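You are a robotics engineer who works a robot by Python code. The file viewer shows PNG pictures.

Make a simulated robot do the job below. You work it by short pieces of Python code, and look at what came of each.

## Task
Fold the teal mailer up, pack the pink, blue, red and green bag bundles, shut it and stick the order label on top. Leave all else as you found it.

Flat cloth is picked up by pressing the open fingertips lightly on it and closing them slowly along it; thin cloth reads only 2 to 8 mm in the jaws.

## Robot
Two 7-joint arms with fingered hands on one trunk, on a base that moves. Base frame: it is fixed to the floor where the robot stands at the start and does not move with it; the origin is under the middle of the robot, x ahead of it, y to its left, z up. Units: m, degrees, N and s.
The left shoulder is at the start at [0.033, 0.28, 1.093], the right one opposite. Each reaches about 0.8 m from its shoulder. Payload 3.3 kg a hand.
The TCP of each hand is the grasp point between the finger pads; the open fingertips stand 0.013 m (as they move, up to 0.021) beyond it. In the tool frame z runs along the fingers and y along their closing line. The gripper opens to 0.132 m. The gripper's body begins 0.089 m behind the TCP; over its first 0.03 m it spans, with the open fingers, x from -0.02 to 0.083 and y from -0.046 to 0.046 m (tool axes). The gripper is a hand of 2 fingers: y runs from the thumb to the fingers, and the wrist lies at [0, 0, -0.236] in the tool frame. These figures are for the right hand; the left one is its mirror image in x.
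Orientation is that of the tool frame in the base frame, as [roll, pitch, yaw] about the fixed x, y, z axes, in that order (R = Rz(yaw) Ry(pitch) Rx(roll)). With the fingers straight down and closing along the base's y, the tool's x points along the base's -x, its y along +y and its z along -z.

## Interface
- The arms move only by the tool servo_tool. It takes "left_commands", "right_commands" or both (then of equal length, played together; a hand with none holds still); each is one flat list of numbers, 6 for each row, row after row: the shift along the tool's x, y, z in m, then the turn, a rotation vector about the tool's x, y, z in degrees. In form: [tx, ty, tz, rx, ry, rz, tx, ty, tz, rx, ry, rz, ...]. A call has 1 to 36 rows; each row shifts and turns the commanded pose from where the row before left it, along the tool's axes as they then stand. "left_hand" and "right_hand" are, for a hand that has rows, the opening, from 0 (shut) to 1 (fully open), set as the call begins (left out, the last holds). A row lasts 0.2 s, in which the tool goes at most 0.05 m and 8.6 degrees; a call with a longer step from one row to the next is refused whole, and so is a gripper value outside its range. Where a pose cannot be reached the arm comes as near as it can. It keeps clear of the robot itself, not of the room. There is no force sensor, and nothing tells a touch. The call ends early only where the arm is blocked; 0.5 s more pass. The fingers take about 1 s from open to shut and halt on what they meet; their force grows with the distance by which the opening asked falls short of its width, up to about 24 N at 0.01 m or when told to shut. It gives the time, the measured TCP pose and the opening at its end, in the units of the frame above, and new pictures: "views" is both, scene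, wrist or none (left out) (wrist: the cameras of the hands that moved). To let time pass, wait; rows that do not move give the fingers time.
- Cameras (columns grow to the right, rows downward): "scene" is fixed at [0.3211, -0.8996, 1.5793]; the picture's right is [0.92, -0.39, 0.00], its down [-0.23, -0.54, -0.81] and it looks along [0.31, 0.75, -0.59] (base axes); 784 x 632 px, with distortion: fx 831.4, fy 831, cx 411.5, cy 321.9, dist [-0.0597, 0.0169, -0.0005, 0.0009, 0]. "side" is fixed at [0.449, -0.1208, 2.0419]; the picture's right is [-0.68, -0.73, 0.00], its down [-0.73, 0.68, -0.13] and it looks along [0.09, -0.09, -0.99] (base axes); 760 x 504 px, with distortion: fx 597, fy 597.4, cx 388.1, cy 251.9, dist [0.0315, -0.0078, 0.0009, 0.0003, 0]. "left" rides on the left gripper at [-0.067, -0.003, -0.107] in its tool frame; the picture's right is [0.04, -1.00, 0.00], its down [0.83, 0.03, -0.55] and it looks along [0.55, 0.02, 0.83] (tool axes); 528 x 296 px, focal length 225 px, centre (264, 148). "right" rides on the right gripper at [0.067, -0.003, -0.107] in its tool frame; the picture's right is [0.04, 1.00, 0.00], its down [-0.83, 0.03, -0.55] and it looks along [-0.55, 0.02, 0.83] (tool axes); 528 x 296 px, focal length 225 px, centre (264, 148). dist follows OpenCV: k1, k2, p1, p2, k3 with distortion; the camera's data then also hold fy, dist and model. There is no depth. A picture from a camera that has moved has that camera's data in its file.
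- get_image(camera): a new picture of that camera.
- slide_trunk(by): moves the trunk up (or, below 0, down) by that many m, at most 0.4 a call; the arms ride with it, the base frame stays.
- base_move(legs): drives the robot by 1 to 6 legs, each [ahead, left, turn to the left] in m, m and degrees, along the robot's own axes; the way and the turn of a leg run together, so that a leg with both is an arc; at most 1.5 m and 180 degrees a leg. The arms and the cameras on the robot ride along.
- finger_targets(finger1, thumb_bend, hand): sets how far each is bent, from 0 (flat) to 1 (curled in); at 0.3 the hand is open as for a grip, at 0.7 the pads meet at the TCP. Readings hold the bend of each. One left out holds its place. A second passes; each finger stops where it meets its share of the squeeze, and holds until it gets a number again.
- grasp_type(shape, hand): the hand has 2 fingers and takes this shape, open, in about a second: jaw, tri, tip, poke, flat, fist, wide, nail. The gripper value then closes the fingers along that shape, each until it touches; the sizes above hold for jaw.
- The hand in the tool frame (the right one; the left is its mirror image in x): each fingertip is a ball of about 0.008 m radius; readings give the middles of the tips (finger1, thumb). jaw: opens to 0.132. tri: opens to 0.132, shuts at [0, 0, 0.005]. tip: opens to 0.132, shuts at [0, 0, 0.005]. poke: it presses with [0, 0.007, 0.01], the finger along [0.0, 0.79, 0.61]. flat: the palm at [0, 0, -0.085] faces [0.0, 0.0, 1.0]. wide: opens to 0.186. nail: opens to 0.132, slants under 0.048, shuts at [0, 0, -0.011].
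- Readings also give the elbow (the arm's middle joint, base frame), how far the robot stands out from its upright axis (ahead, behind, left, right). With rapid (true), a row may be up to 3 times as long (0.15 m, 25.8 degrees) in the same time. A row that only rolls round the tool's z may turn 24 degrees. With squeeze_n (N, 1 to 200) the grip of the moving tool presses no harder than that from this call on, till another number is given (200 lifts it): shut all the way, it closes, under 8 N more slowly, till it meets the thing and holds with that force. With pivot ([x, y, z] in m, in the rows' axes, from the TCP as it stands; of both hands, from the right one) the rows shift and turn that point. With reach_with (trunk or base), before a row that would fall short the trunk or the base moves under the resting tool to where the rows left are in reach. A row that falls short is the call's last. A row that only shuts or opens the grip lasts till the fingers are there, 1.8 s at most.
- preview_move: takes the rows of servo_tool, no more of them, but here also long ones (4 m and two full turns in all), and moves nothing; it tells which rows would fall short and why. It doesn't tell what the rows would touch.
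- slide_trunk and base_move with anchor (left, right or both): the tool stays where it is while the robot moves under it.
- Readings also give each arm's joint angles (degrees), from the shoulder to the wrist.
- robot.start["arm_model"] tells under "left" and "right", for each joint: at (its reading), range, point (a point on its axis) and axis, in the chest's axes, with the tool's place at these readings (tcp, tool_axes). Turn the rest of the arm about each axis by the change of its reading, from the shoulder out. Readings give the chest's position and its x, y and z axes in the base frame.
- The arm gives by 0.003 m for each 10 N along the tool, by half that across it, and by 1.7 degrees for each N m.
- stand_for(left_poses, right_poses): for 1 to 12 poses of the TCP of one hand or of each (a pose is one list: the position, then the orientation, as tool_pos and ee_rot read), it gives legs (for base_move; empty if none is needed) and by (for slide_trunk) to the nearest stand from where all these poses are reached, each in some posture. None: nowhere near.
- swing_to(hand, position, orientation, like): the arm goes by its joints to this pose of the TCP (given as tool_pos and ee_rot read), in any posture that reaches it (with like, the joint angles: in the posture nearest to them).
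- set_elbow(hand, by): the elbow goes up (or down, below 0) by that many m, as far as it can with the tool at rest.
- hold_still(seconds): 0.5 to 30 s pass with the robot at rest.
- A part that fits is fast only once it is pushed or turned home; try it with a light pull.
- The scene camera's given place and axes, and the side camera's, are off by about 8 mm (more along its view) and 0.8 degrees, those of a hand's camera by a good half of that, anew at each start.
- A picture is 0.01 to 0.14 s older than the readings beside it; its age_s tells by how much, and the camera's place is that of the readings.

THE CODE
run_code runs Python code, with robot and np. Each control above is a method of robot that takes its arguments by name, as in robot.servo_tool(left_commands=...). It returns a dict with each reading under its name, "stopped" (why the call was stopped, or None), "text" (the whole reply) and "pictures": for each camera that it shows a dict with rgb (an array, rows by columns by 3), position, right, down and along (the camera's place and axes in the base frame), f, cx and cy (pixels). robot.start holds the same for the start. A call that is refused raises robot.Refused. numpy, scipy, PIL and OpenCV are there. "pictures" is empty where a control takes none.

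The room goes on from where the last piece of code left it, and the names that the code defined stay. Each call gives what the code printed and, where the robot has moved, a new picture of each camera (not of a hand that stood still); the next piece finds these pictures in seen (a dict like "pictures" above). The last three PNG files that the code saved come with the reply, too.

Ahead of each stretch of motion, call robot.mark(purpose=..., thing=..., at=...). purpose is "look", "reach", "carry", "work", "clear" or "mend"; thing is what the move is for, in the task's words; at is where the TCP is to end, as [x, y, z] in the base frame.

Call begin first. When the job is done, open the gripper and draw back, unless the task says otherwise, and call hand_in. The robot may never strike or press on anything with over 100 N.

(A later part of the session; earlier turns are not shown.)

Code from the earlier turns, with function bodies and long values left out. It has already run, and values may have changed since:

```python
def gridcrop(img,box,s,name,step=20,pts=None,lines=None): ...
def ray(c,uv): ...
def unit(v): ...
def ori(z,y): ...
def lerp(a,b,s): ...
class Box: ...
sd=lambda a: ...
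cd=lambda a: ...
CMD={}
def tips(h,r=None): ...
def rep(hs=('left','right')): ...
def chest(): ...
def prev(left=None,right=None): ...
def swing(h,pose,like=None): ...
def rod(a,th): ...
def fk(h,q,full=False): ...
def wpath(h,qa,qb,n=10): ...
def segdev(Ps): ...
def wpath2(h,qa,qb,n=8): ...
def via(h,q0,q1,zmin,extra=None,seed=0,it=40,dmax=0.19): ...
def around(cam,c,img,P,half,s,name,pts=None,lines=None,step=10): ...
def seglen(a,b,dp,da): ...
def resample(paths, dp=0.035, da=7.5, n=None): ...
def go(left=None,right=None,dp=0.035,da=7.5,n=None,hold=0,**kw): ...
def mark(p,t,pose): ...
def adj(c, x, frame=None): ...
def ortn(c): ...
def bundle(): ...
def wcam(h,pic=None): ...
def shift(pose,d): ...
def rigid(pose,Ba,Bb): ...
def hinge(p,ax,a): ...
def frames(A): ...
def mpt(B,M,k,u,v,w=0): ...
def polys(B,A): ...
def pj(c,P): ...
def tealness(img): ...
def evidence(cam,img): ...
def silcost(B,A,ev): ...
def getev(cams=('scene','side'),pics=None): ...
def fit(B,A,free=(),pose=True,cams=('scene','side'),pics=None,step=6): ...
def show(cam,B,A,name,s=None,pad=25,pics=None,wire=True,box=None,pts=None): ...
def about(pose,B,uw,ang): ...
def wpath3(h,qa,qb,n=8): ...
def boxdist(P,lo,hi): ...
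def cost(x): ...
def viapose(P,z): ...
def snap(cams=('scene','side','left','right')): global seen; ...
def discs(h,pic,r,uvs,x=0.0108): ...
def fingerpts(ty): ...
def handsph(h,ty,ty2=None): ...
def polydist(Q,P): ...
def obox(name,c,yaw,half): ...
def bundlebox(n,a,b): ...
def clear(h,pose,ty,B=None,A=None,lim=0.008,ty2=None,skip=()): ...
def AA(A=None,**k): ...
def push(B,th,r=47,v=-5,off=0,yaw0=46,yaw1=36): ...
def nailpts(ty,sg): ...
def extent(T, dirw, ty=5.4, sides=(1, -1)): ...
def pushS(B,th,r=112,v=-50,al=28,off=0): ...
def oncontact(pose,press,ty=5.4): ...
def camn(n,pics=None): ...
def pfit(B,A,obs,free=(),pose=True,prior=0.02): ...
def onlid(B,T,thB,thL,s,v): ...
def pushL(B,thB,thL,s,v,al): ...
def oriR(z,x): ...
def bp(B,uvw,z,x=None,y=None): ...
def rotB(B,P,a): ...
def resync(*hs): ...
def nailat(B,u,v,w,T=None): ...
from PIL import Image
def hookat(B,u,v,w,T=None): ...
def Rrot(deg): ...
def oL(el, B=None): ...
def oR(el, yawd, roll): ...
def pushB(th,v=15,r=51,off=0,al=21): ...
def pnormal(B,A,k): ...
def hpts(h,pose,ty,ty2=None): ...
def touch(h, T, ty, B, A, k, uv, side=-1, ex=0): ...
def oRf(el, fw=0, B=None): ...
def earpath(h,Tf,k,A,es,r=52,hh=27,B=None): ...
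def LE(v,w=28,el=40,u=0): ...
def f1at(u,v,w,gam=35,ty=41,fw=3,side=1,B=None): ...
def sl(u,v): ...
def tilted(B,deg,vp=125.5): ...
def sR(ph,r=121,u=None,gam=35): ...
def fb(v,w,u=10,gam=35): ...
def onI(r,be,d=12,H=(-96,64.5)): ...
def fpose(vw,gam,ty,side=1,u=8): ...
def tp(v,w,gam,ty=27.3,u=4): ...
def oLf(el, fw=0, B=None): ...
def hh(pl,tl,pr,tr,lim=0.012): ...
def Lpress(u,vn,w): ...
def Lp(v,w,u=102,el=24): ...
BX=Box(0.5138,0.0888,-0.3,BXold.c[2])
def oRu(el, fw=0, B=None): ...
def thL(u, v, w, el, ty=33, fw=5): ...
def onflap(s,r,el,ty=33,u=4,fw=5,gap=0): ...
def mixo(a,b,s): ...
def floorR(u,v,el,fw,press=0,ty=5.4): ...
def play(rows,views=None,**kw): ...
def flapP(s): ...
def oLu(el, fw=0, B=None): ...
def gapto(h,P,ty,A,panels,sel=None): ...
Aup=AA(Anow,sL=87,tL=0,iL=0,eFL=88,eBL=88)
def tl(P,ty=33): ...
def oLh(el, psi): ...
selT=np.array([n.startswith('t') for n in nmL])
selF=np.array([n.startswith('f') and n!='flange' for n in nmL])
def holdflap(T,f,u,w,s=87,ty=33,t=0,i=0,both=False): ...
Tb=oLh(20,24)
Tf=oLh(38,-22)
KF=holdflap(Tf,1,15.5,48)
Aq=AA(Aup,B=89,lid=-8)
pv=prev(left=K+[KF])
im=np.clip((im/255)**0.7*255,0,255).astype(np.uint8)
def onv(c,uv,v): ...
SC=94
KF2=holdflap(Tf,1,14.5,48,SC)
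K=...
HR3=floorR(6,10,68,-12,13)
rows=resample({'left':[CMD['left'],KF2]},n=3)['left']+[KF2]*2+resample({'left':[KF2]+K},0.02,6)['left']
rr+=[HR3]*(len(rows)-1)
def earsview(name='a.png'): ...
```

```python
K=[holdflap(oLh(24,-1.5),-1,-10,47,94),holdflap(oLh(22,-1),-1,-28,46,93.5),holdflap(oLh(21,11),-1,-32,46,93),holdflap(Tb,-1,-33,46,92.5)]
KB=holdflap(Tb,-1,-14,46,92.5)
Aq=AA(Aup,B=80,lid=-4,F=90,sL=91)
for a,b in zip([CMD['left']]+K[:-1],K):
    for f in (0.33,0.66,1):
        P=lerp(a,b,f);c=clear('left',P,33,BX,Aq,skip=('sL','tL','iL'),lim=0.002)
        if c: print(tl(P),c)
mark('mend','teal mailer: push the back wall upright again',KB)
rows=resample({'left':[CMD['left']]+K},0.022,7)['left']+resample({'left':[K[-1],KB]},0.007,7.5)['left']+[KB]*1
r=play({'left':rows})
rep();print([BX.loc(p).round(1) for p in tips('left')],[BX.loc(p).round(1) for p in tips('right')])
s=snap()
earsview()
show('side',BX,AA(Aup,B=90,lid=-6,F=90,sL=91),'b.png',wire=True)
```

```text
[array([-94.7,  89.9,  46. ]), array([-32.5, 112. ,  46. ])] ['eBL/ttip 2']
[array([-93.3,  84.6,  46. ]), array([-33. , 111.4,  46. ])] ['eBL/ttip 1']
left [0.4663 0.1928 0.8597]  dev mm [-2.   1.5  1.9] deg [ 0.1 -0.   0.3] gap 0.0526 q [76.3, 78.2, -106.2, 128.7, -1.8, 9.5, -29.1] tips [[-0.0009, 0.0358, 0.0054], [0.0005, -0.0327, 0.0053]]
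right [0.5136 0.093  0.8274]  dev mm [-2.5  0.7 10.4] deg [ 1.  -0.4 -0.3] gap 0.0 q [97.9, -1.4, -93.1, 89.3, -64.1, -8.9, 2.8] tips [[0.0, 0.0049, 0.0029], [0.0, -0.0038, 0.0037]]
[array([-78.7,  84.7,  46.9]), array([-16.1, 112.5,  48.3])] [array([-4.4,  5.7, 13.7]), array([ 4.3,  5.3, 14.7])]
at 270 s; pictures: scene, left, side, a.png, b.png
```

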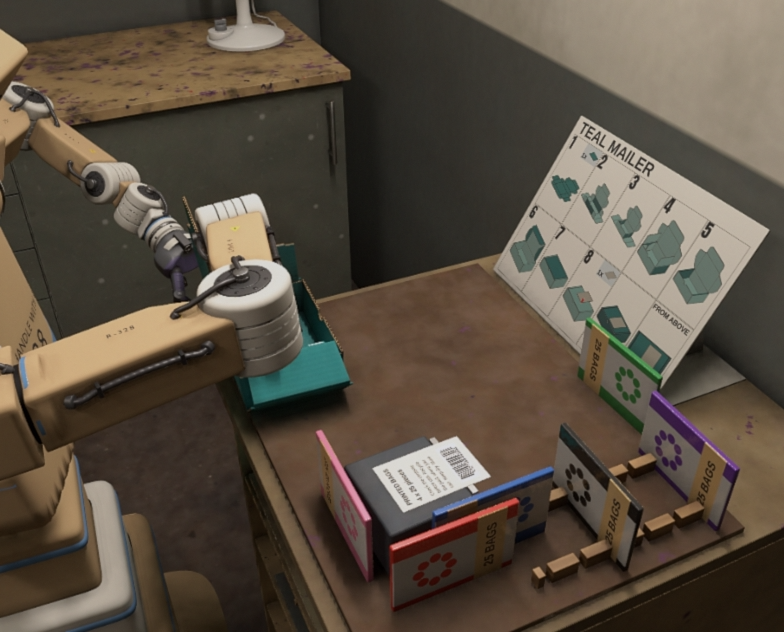

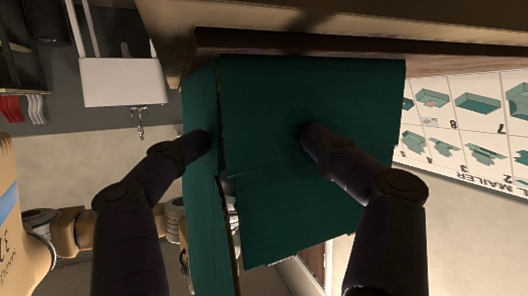

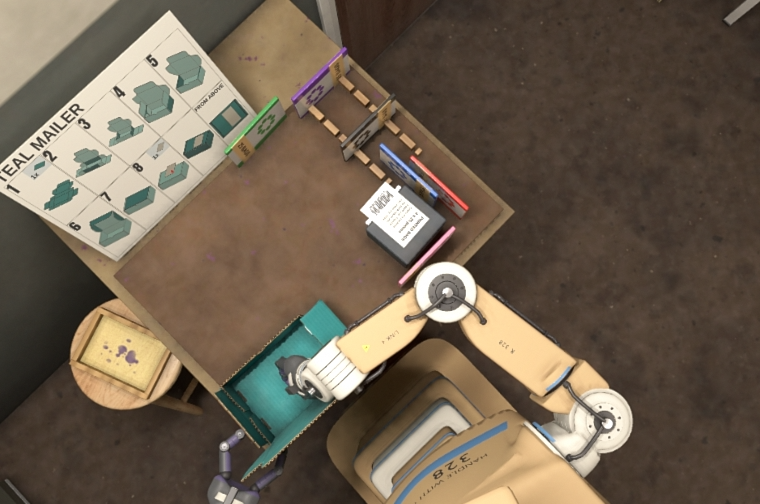

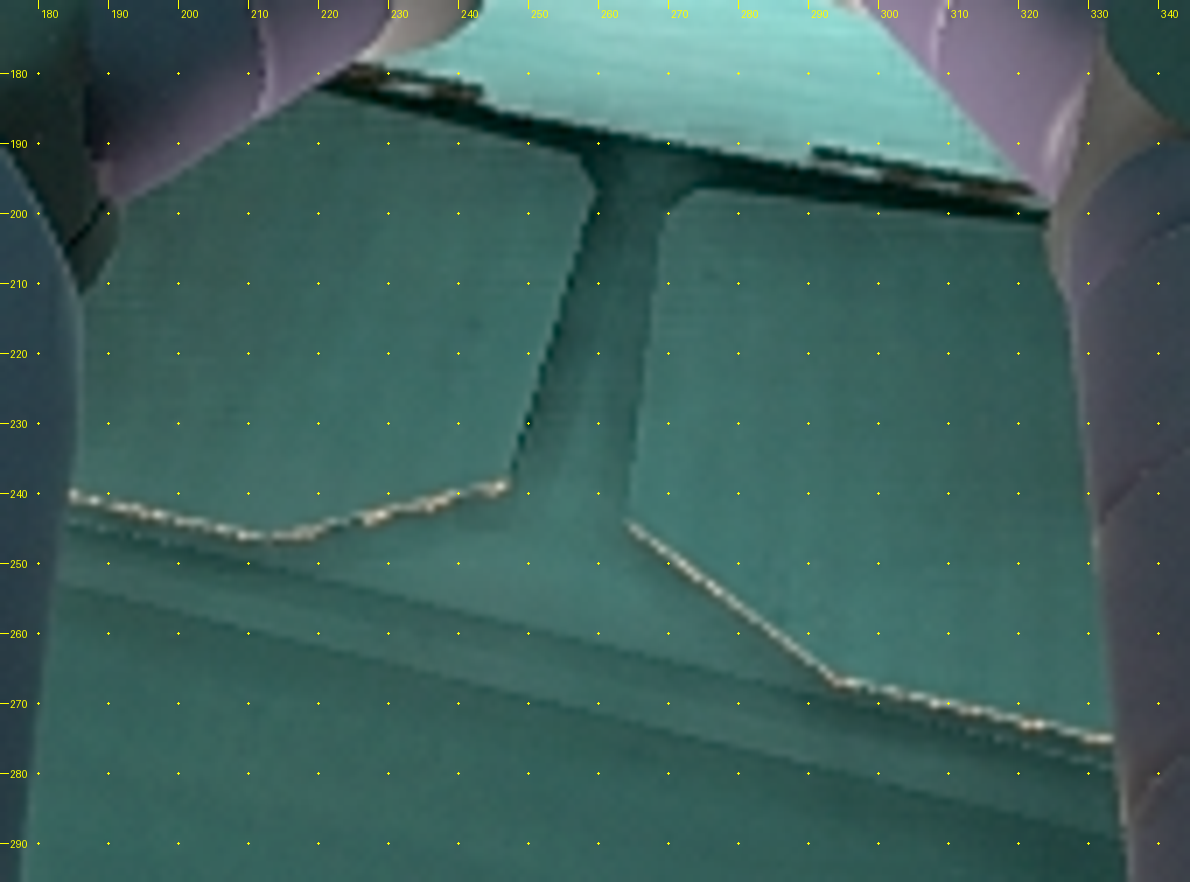

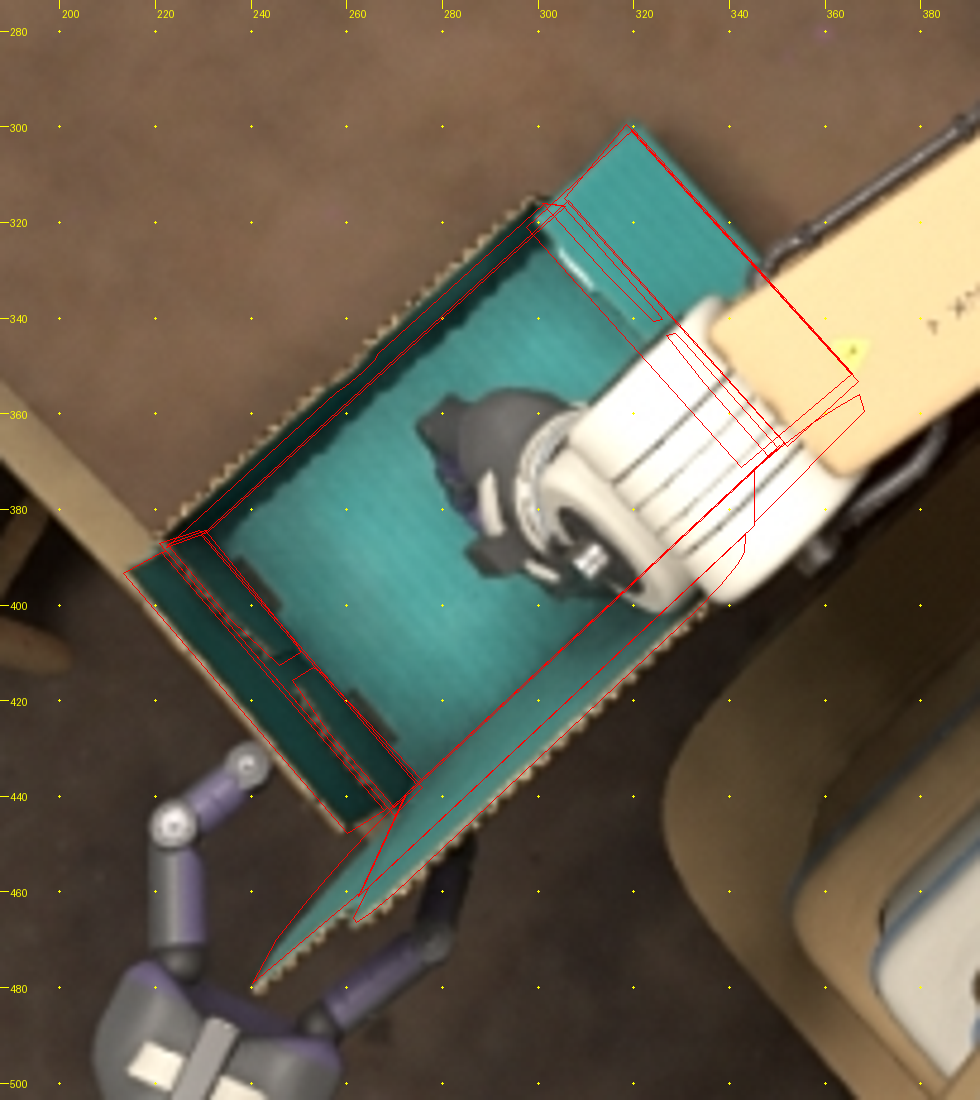

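```python
def oroll(rho,al,e=20):
    y=-np.array([cd(rho)*cd(al),-sd(al),sd(rho)*cd(al)]);z0=np.array([0,-cd(e),-sd(e)]);z=unit(z0-y*(z0@y));return ori(BX.d(*z),BX.d(*y))
KB2=holdflap(Tb,-1,-11,46,94.5)
K=[holdflap(oLh(21,11),-1,-14.5,46,95.5),holdflap(oLh(21,-2.5),-1,-12,46,96.5),holdflap(oLh(21,-2),-1,30,46,97),holdflap(oLh(21,0),-1,42,46,97),holdflap(oroll(3,-2.5),1,-14,46,97),
   holdflap(oroll(25,-2.5),1,-5,46,97),holdflap(oroll(47,2),1,1,46,97),holdflap(oroll(70,9),1,4,46,97.5),holdflap(oroll(90,18,18),1,5,46,98)]
Aq=AA(Aup,B=90,lid=-6,F=90,sL=91)
for a,b in zip([KB2]+K[:-1],K):
    for f in (0.5,1):
        P=lerp(a,b,f);print(tl(P),round(gapto('left',P,33,AA(Aq,sL=89),('sL',),selF),1),round(gapto('left',P,33,AA(Aq,sL=89),('sL',),selT),1),clear('left',P,33,BX,Aq,skip=('sL','tL','iL','eFL','eBL'),lim=0.004))
pv=prev(left=[KB2]+K)
```

```text
[array([-75.5,  90.5,  46. ]), array([-12.5, 110.4,  46. ])] 1.4 -2.4 ['B/ftip -2']
[array([-79.3,  98.4,  46. ]), array([-14.5, 111. ,  46. ])] -0.2 -1.8 ['B/ftip 2']
[array([-78.8, 106.4,  46. ]), array([-13. , 111.3,  46. ])] -1.2 -1.5 ['B/ftip 3']
[array([-77.9, 114.5,  46. ]), array([-12. , 111.6,  46. ])] 3.7 -1.2 []
[array([-56.9, 114. ,  46. ]), array([  9. , 111.4,  46. ])] 1.2 -1.4 []
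[array([-36. , 113.4,  46. ]), array([ 30. , 111.1,  46. ])] 0.6 -1.6 []
[array([-30. , 112.2,  46. ]), array([ 36. , 111.1,  46. ])] -0.7 -1.7 []
[array([-24., 111.,  46.]), array([ 42., 111.,  46.])] -1.8 -1.8 []
[array([-19. , 111.1,  46. ]), array([ 46.9, 112.5,  47.7])] -1.7 -0.5 []
[array([-14. , 111.2,  46. ]), array([ 51.8, 114. ,  49.5])] -1.6 1.0 []
[array([-10.1, 111.3,  45.8]), array([ 53.9, 114.1,  61.8])] -1.5 0.7 []
[array([ -5. , 111.3,  46. ]), array([ 54.8, 114.2,  73.9])] -1.5 3.4 []
[array([ -2.5, 111.2,  45.7]), array([ 50.9, 111.3,  84.4])] -1.5 12.9 []
[array([  1. , 110.9,  46. ]), array([ 46. , 108.6,  94.2])] -1.9 21.7 []
[array([  2.1, 110.5,  45.4]), array([ 36.5, 103.7, 101.3])] -2.3 28.4 []
[array([  4. , 109.6,  46. ]), array([ 26.3,  99.3, 107.3])] -3.1 34.5 []
[array([  4.4, 108.9,  45.5]), array([ 15.7,  93.2, 108.6])] -3.8 36.7 []
[array([  5. , 107.9,  46. ]), array([  5. ,  87.5, 108.8])] -4.9 38.5 []
every row is in reach
left fingertips at the last pose, as now bent (base frame): [[0.52, 0.197, 0.855], [0.519, 0.175, 0.92]]
at 270 s; pictures: scene, side
```

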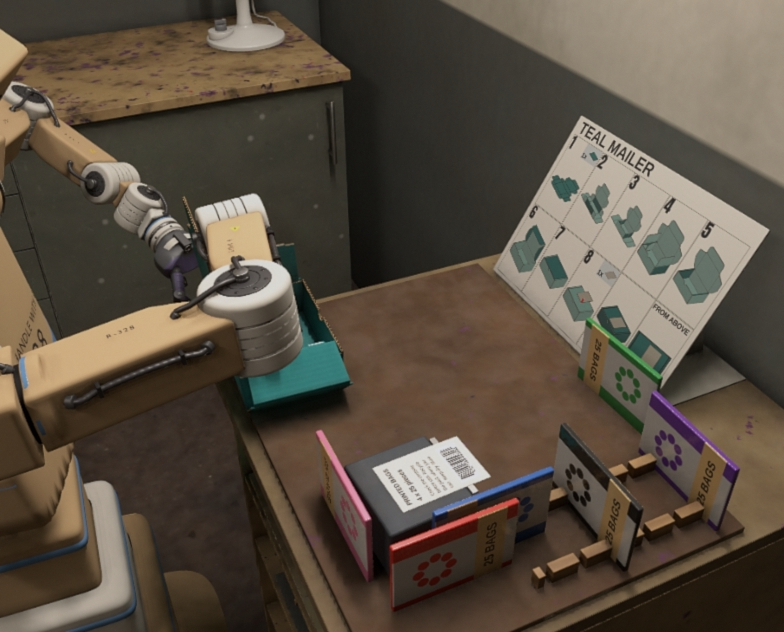

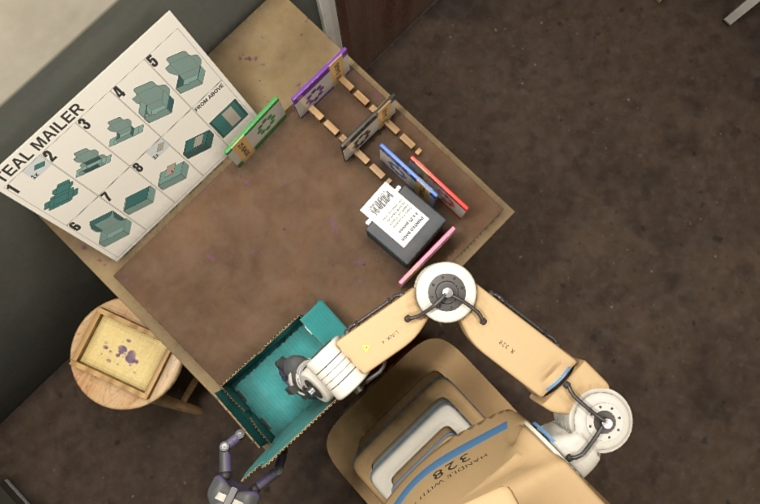

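```python
K=[holdflap(oLh(21,11),-1,-17,46,95.5),holdflap(oLh(21,-5),-1,-15,46,96.5),holdflap(oLh(21,-5),-1,12,46,97),holdflap(oLh(21,0),-1,42,46,97),holdflap(oroll(3,-2.5),1,-14,46,97),
   holdflap(oroll(25,-2.5),1,-5,46,97.5),holdflap(oroll(47,2),1,1,46,98),holdflap(oroll(70,9),1,4,46,98.5),holdflap(oroll(90,18,18),1,5,46,99.5)]
mark('work','teal mailer: roll the left inner wall',K[-1])
rows=resample({'left':[CMD['left'],KB2]},n=2)['left']+[KB2]*2+resample({'left':[KB2]+K},0.022,7.5)['left']
print(len(rows))
r=play({'left':rows})
rep();print([BX.loc(p).round(1) for p in tips('left')],[BX.loc(p).round(1) for p in tips('right')])
s=snap()
earsview()
show('side',BX,AA(Aup,B=90,lid=-6,F=90,sL=91,tL=20,iL=15),'b.png',wire=True)
```

```text
24
left [0.5188 0.1967 0.8902]  dev mm [-0.5  6.5  1.2] deg [ 0.7  0.1 -0.1] gap 0.0488 q [98.0, 59.2, -119.5, 96.6, -4.8, 49.4, -114.7] tips [[-0.0007, 0.031, 0.0039], [-0.0005, -0.0342, 0.005]]
right [0.5152 0.094  0.8257]  dev mm [-0.9  1.7  8.7] deg [ 1.  -0.5 -0.1] gap 0.0 q [98.0, -1.3, -93.1, 89.8, -64.3, -9.2, 3.1] tips [[0.0, 0.0049, 0.0029], [0.0, -0.0038, 0.0037]]
[array([  5.1, 114.2,  49.5]), array([  5. ,  92.2, 110.9])] [array([-2.8,  6.7, 12. ]), array([ 5.9,  6.3, 13. ])]
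at 276 s; pictures: scene, left, side, a.png, b.png
```

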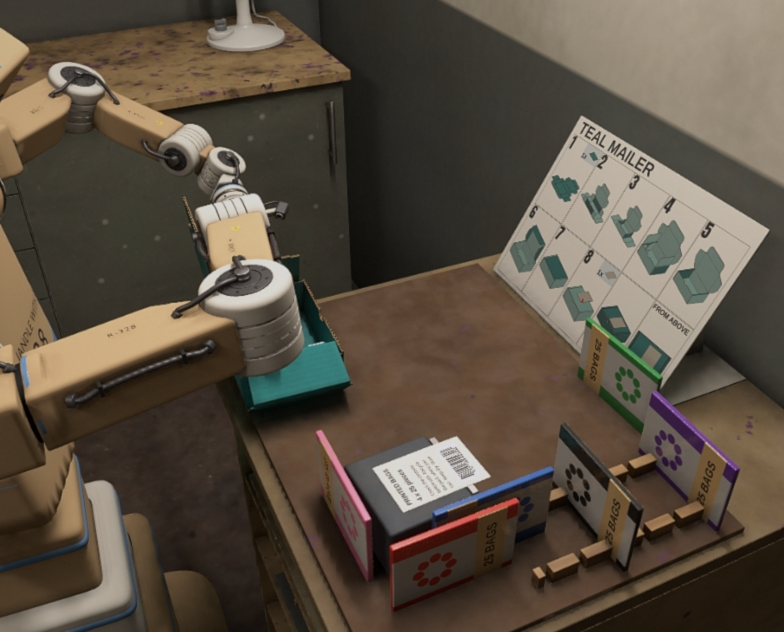

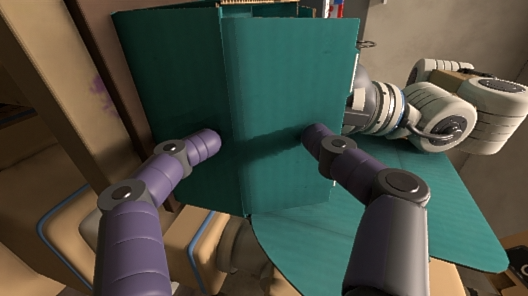

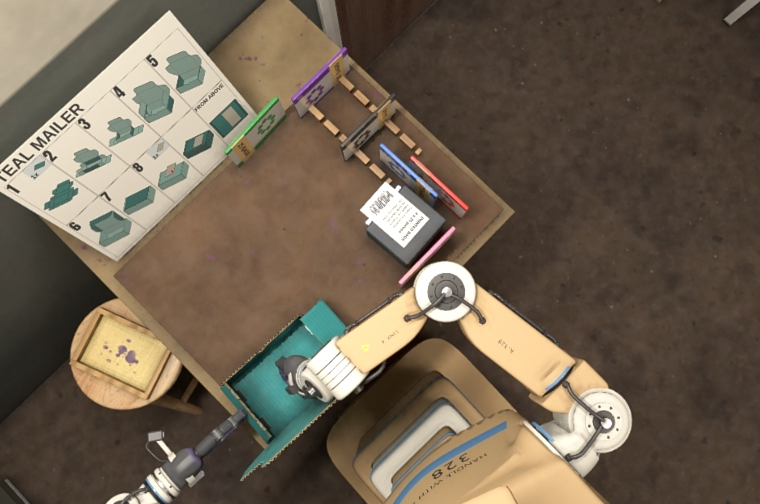

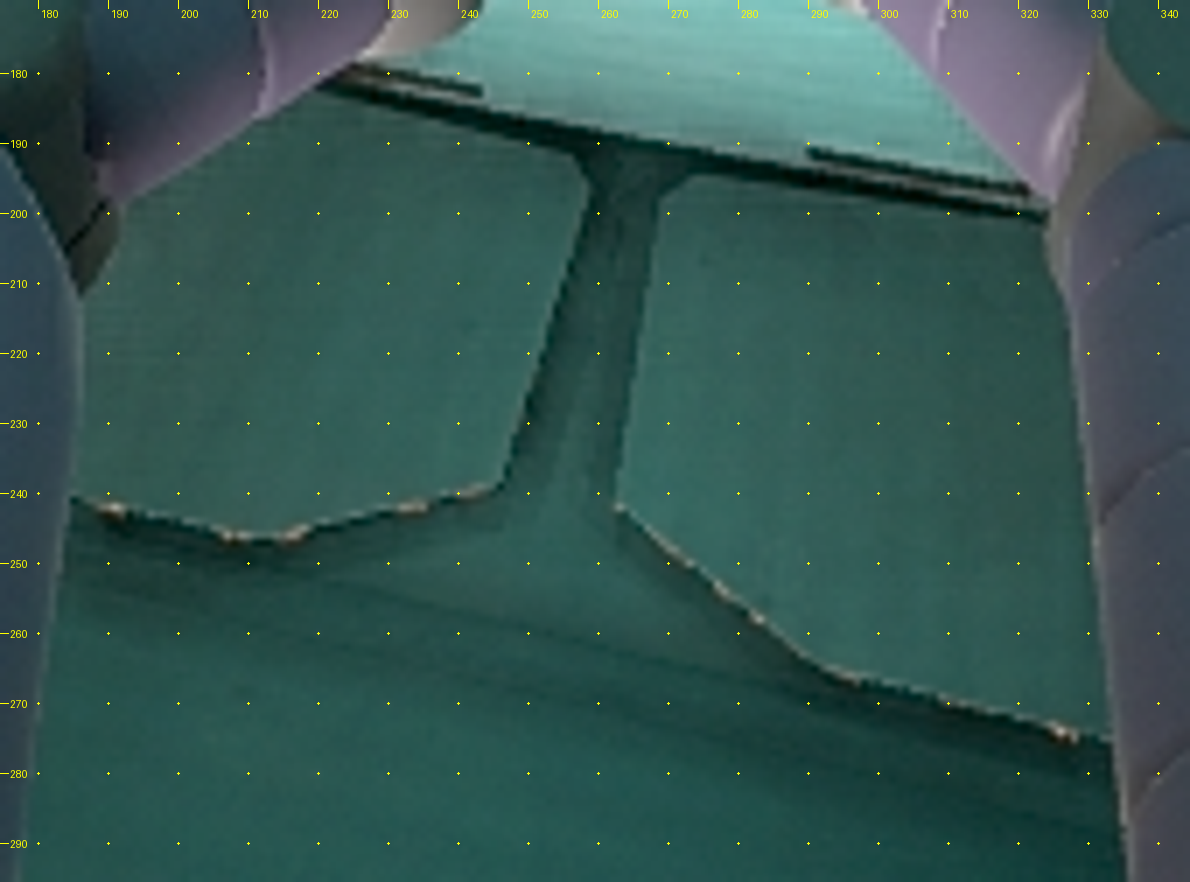

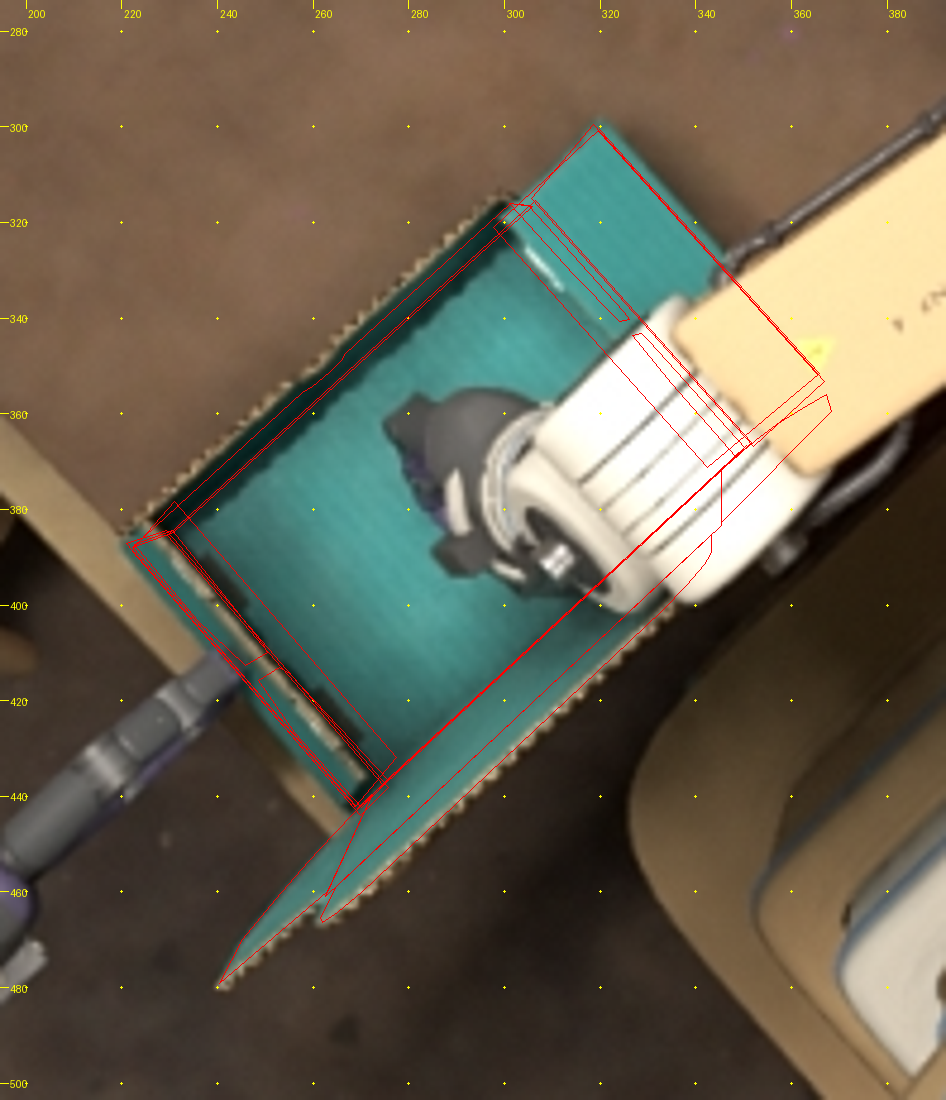

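```python
BX=Box(0.5153,0.0897,-0.3,BX.c[2])
def f1L(v,w,al,u=4,ty=33,fw=0):
    T=oLf(al,fw,BX);return (BX.p(u,v,w)-T@np.array([0,ty/1000,0.005]),T)
print(tl(CMD['left']))
K=[f1L(106,46,33),f1L(107,46,48,fw=1),f1L(108,47,63,fw=2),f1L(109,48,78,fw=3)]
for P in K: print(tl(P),hh(P,33,CMD['right'],5,0.03),clear('left',P,33,BX,AA(Aq,lid=-5),skip=('sL','tL','iL','eFL','eBL'),lim=0.02))
mark('work','teal mailer: roll the left inner wall',K[-1])
r=go(left=K,da=6)
rep();print([BX.loc(p).round(1) for p in tips('left')],[BX.loc(p).round(1) for p in tips('right')])
s=snap()
earsview()
Image.fromarray(s['left']['rgb']).resize((1320,740),Image.BICUBIC).save('b.png')
```

```text
[array([  3.5, 106. ,  46. ]), array([  3.5,  85.6, 108.8])]
[array([  4., 106.,  46.]), array([  4. ,  70.1, 101.4])]  []
[array([  4., 107.,  46.]), array([ 4. , 58. , 90.2])]  []
[array([  4., 108.,  47.]), array([ 4. , 49.2, 77. ])]  []
[array([  4., 109.,  48.]), array([ 4. , 44.4, 61.7])]  []
left [0.5193 0.1681 0.8701]  dev mm [-0.7  0.7  0.3] deg [ 0.  -0.1  0.1] gap 0.0508 q [125.5, 20.2, -124.0, 98.3, -51.4, 31.6, -99.3] tips [[-0.0004, 0.0333, 0.0056], [-0.0005, -0.0342, 0.005]]
right [0.5152 0.094  0.8257]  dev mm [-0.9  1.7  8.7] deg [ 1.2 -0.4 -0.2] gap 0.0 q [97.8, -1.7, -93.3, 89.3, -64.1, -9.3, 3.0] tips [[0.0, 0.0049, 0.0029], [0.0, -0.0038, 0.0037]]
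[array([  3.7, 109.8,  47.6]), array([ 3.9, 43.9, 62.2])] [array([-4.3,  5.8, 12. ]), array([ 4.4,  5.4, 13. ])]
at 278 s; pictures: scene, left, side, a.png, b.png
```

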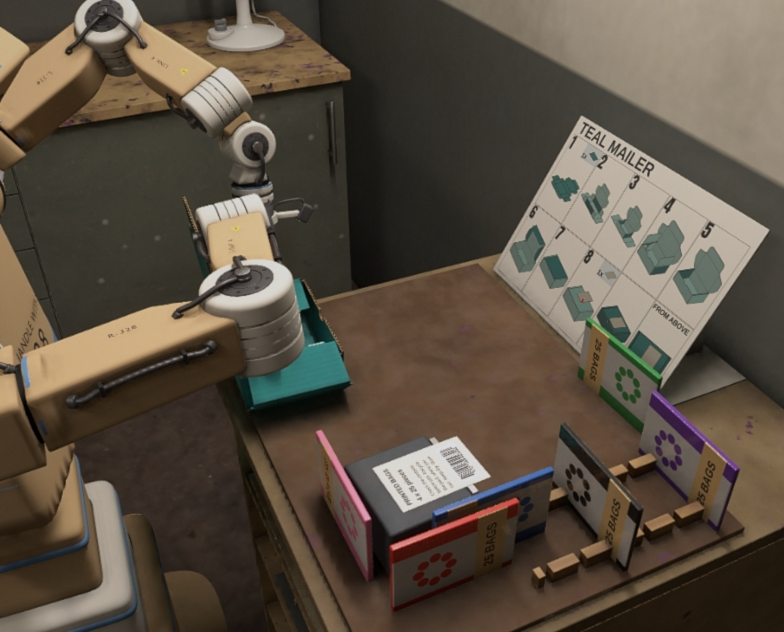

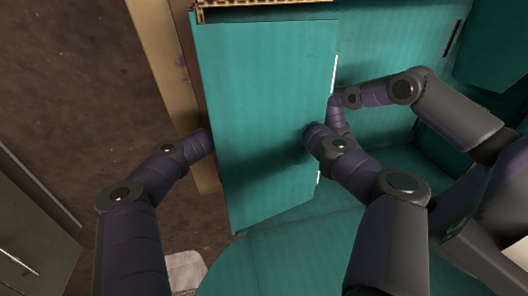

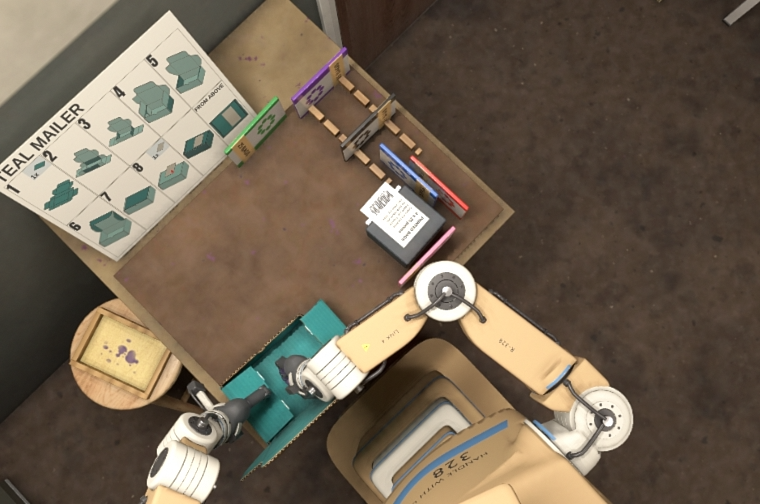

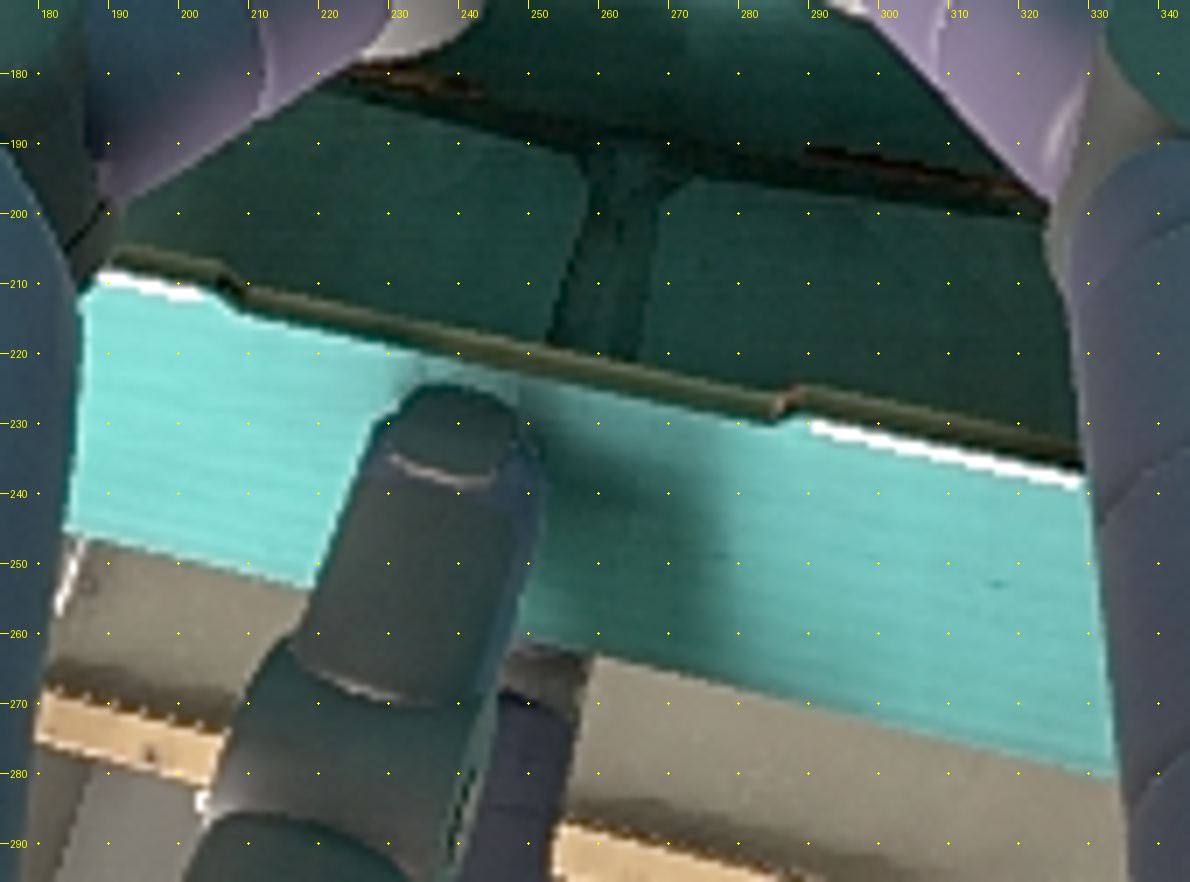

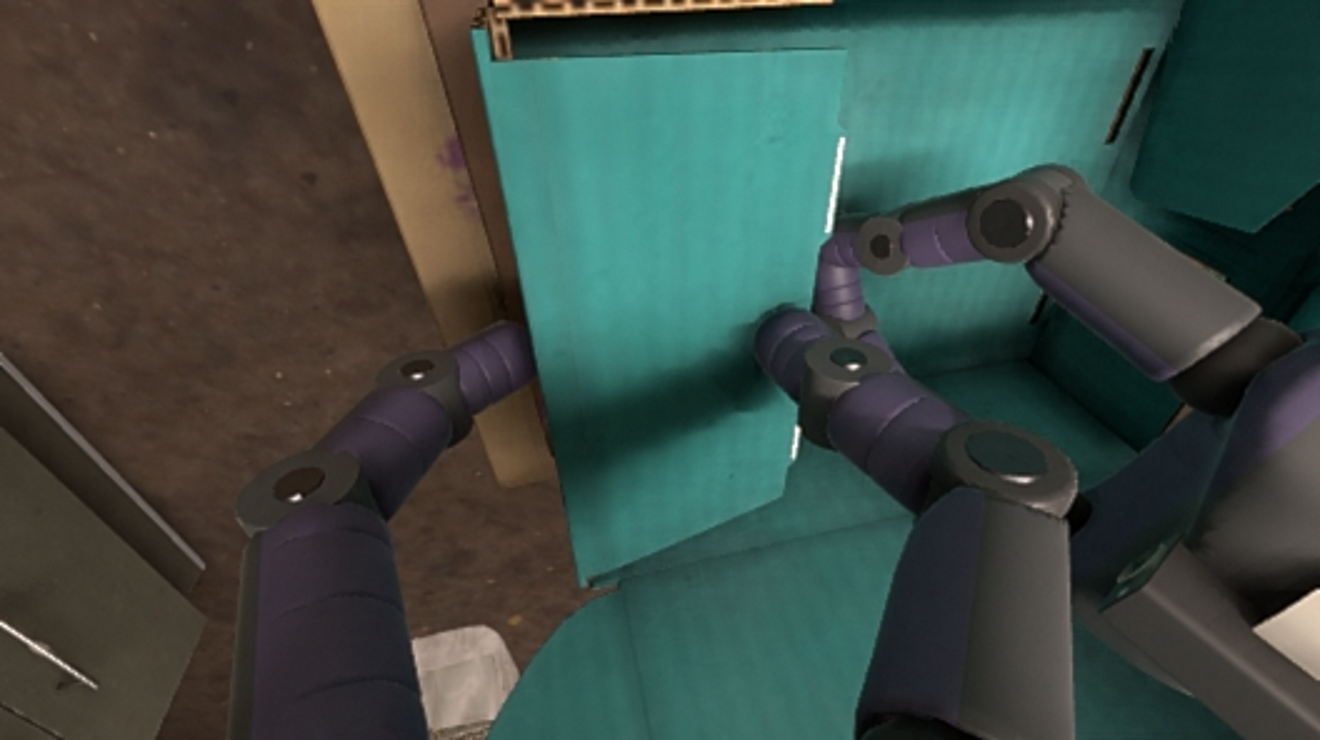

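```python
def tcpL(v,w,al,u=4,fw=4): return (BX.p(u,v,w),oLf(al,fw,BX))
print(BX.loc(CMD['left'][0]))
K=[tcpL(79,57,81),tcpL(80,50,87)]
mark('work','teal mailer: turn the left inner wall down',K[-1])
r=go(left=K,n=7,hold=1,left_hand=0,squeeze_n=16)
rep();print([BX.loc(p).round(1) for p in tips('left')],[BX.loc(p).round(1) for p in tips('right')])
s=snap()
earsview()
Image.fromarray(s['left']['rgb']).resize((1320,740),Image.BICUBIC).save('b.png')
```

```text
[ 4.2617 77.7593 59.7451]
left [0.5193 0.1688 0.863 ]  dev mm [-0.4 -0.9  2.9] deg [0.  0.2 0.1] gap 0.0381 q [125.5, 10.7, -126.3, 92.7, -56.2, 34.4, -98.8] tips [[-0.0002, 0.031, 0.0048], [0.0003, -0.0229, 0.005]]
right [0.5151 0.094  0.8257]  dev mm [-1.   1.7  8.7] deg [ 1.2 -0.5 -0.2] gap 0.0 q [97.8, -1.7, -93.3, 89.3, -64.1, -9.3, 3.0] tips [[0.0, 0.0049, 0.0029], [0.0, -0.0038, 0.0037]]
[array([  3.4, 109.8,  46.5]), array([ 3. , 56. , 49.1])] [array([-4.4,  5.8, 12. ]), array([ 4.3,  5.4, 13. ])]
at 280 s; pictures: scene, left, side, a.png, b.png
```

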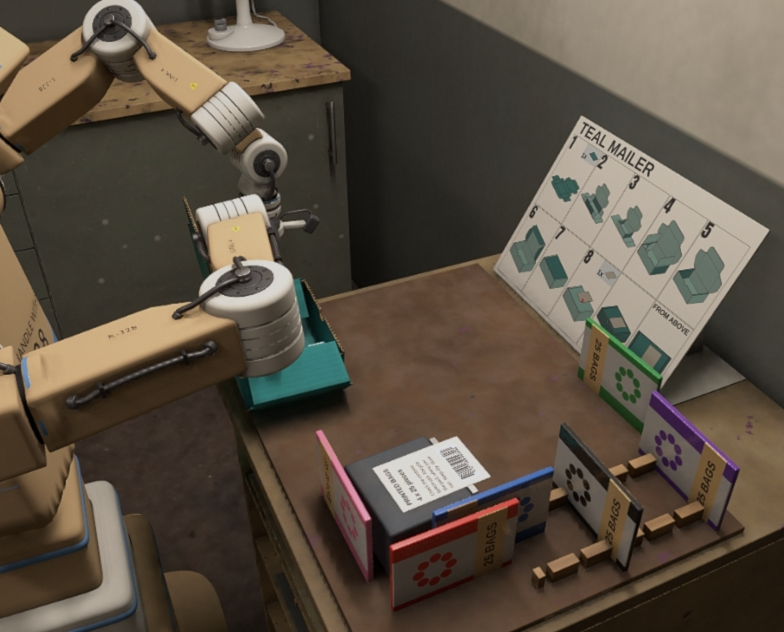

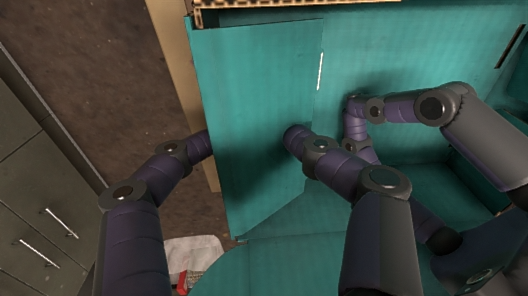

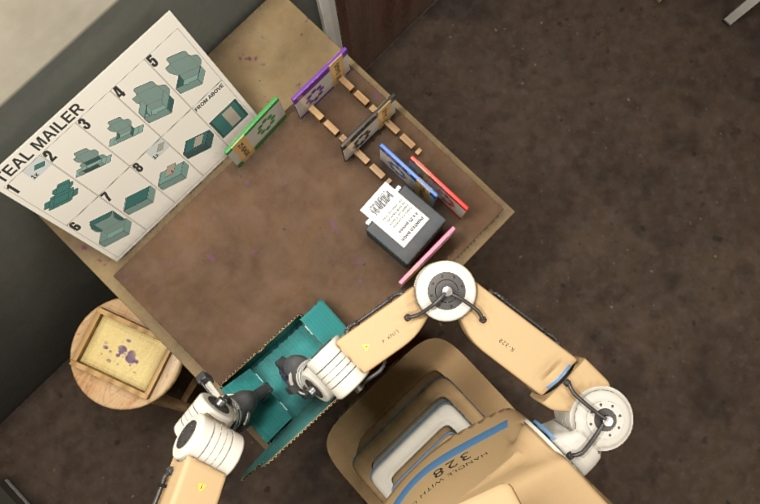

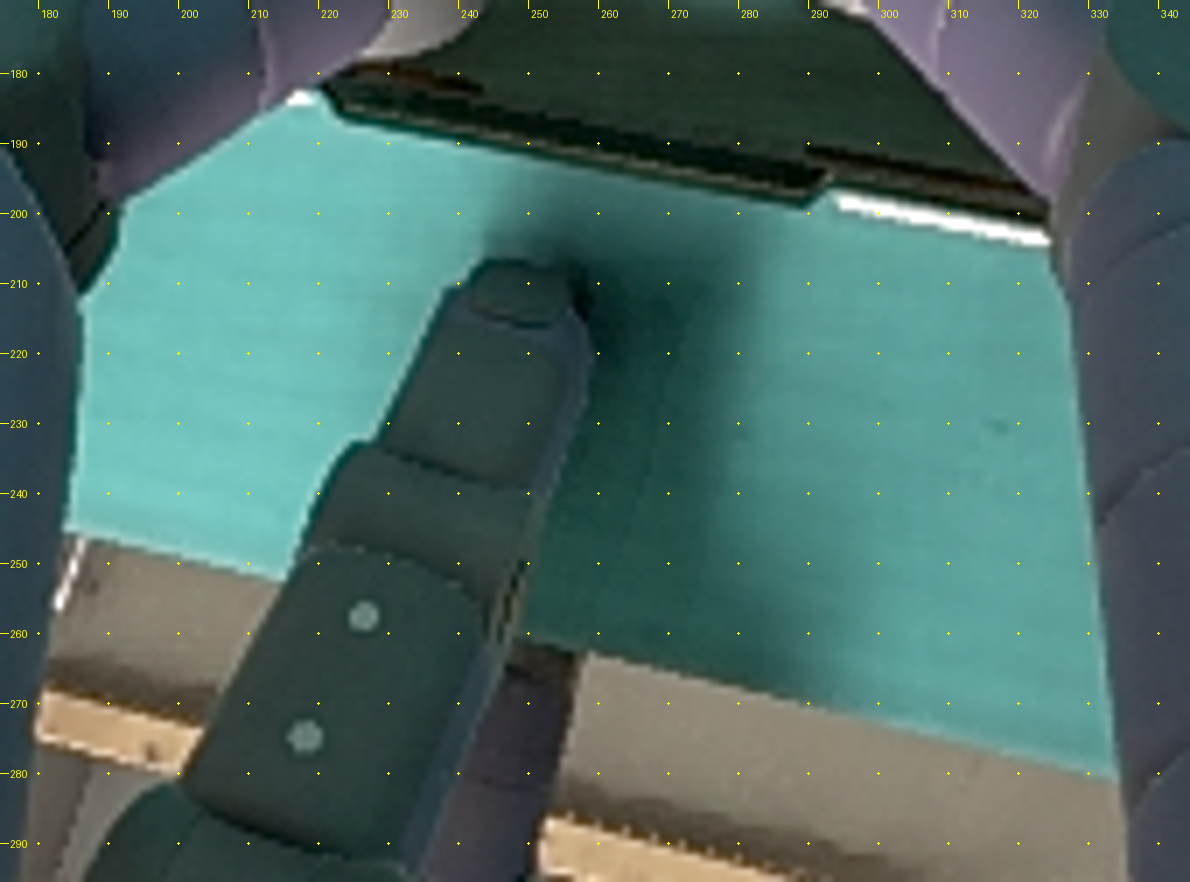

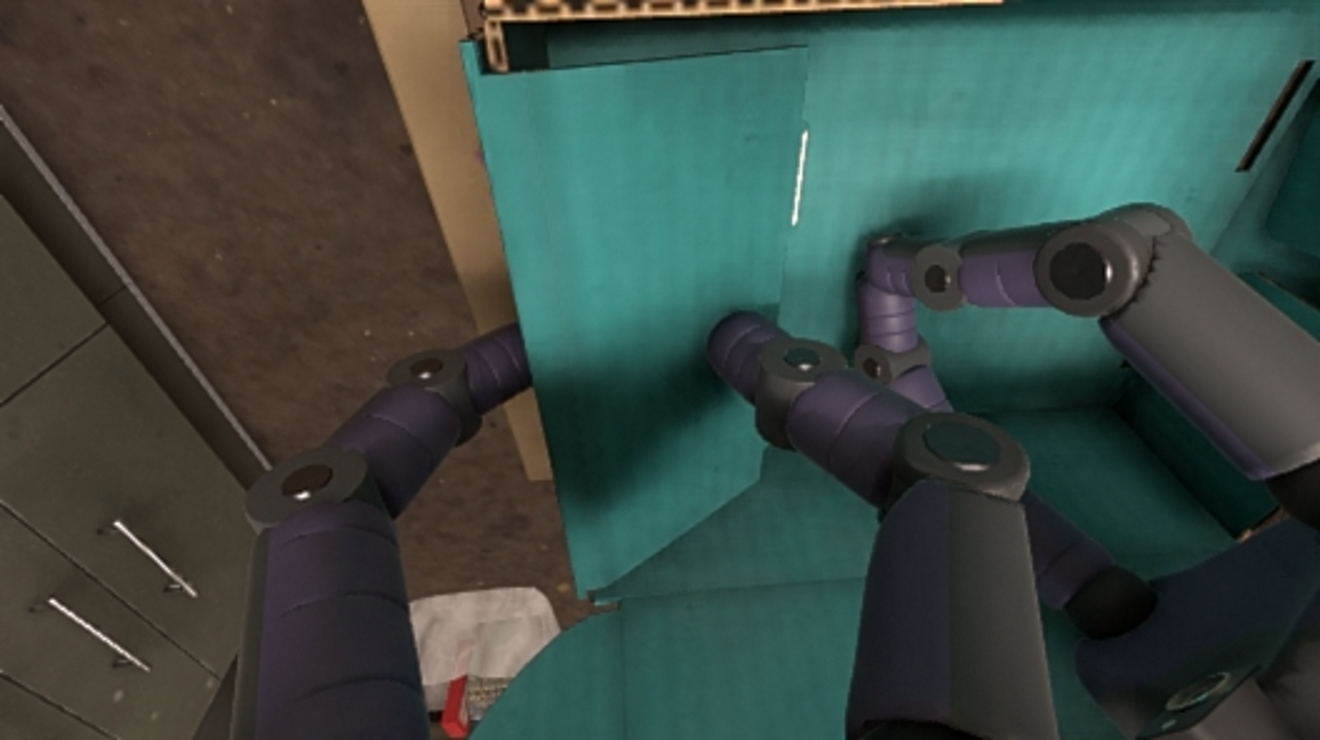

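```python
K=[tcpL(82,42,89),tcpL(86,32,90)]
mark('work','teal mailer: turn the left inner wall down',K[-1])
r=go(left=K,n=9,hold=0,left_hand=0,squeeze_n=200)
rep();print([BX.loc(p).round(1) for p in tips('left')],[BX.loc(p).round(1) for p in tips('right')])
s=snap()
earsview()
Image.fromarray(s['left']['rgb']).resize((1320,740),Image.BICUBIC).save('b.png')
```

```text
left [0.5202 0.1759 0.8464]  dev mm [0.4 0.2 4.3] deg [ 0.6 -0.1  0.4] gap 0.0263 q [124.2, 8.1, -127.9, 91.7, -57.5, 33.1, -98.5] tips [[-0.0004, 0.0217, 0.0023], [0.001, -0.0104, 0.0018]]
right [0.5151 0.0939 0.8257]  dev mm [-1.   1.6  8.7] deg [ 1.1 -0.5 -0.2] gap 0.0 q [97.7, -1.7, -93.3, 89.2, -64.0, -9.3, 2.9] tips [[0.0, 0.0049, 0.0029], [0.0, -0.0038, 0.0037]]
[array([  4.6, 107.9,  34.2]), array([ 3.4, 75.8, 34.5])] [array([-4.4,  5.7, 12. ]), array([ 4.3,  5.3, 13. ])]
at 282 s; pictures: scene, left, side, a.png, b.png
```

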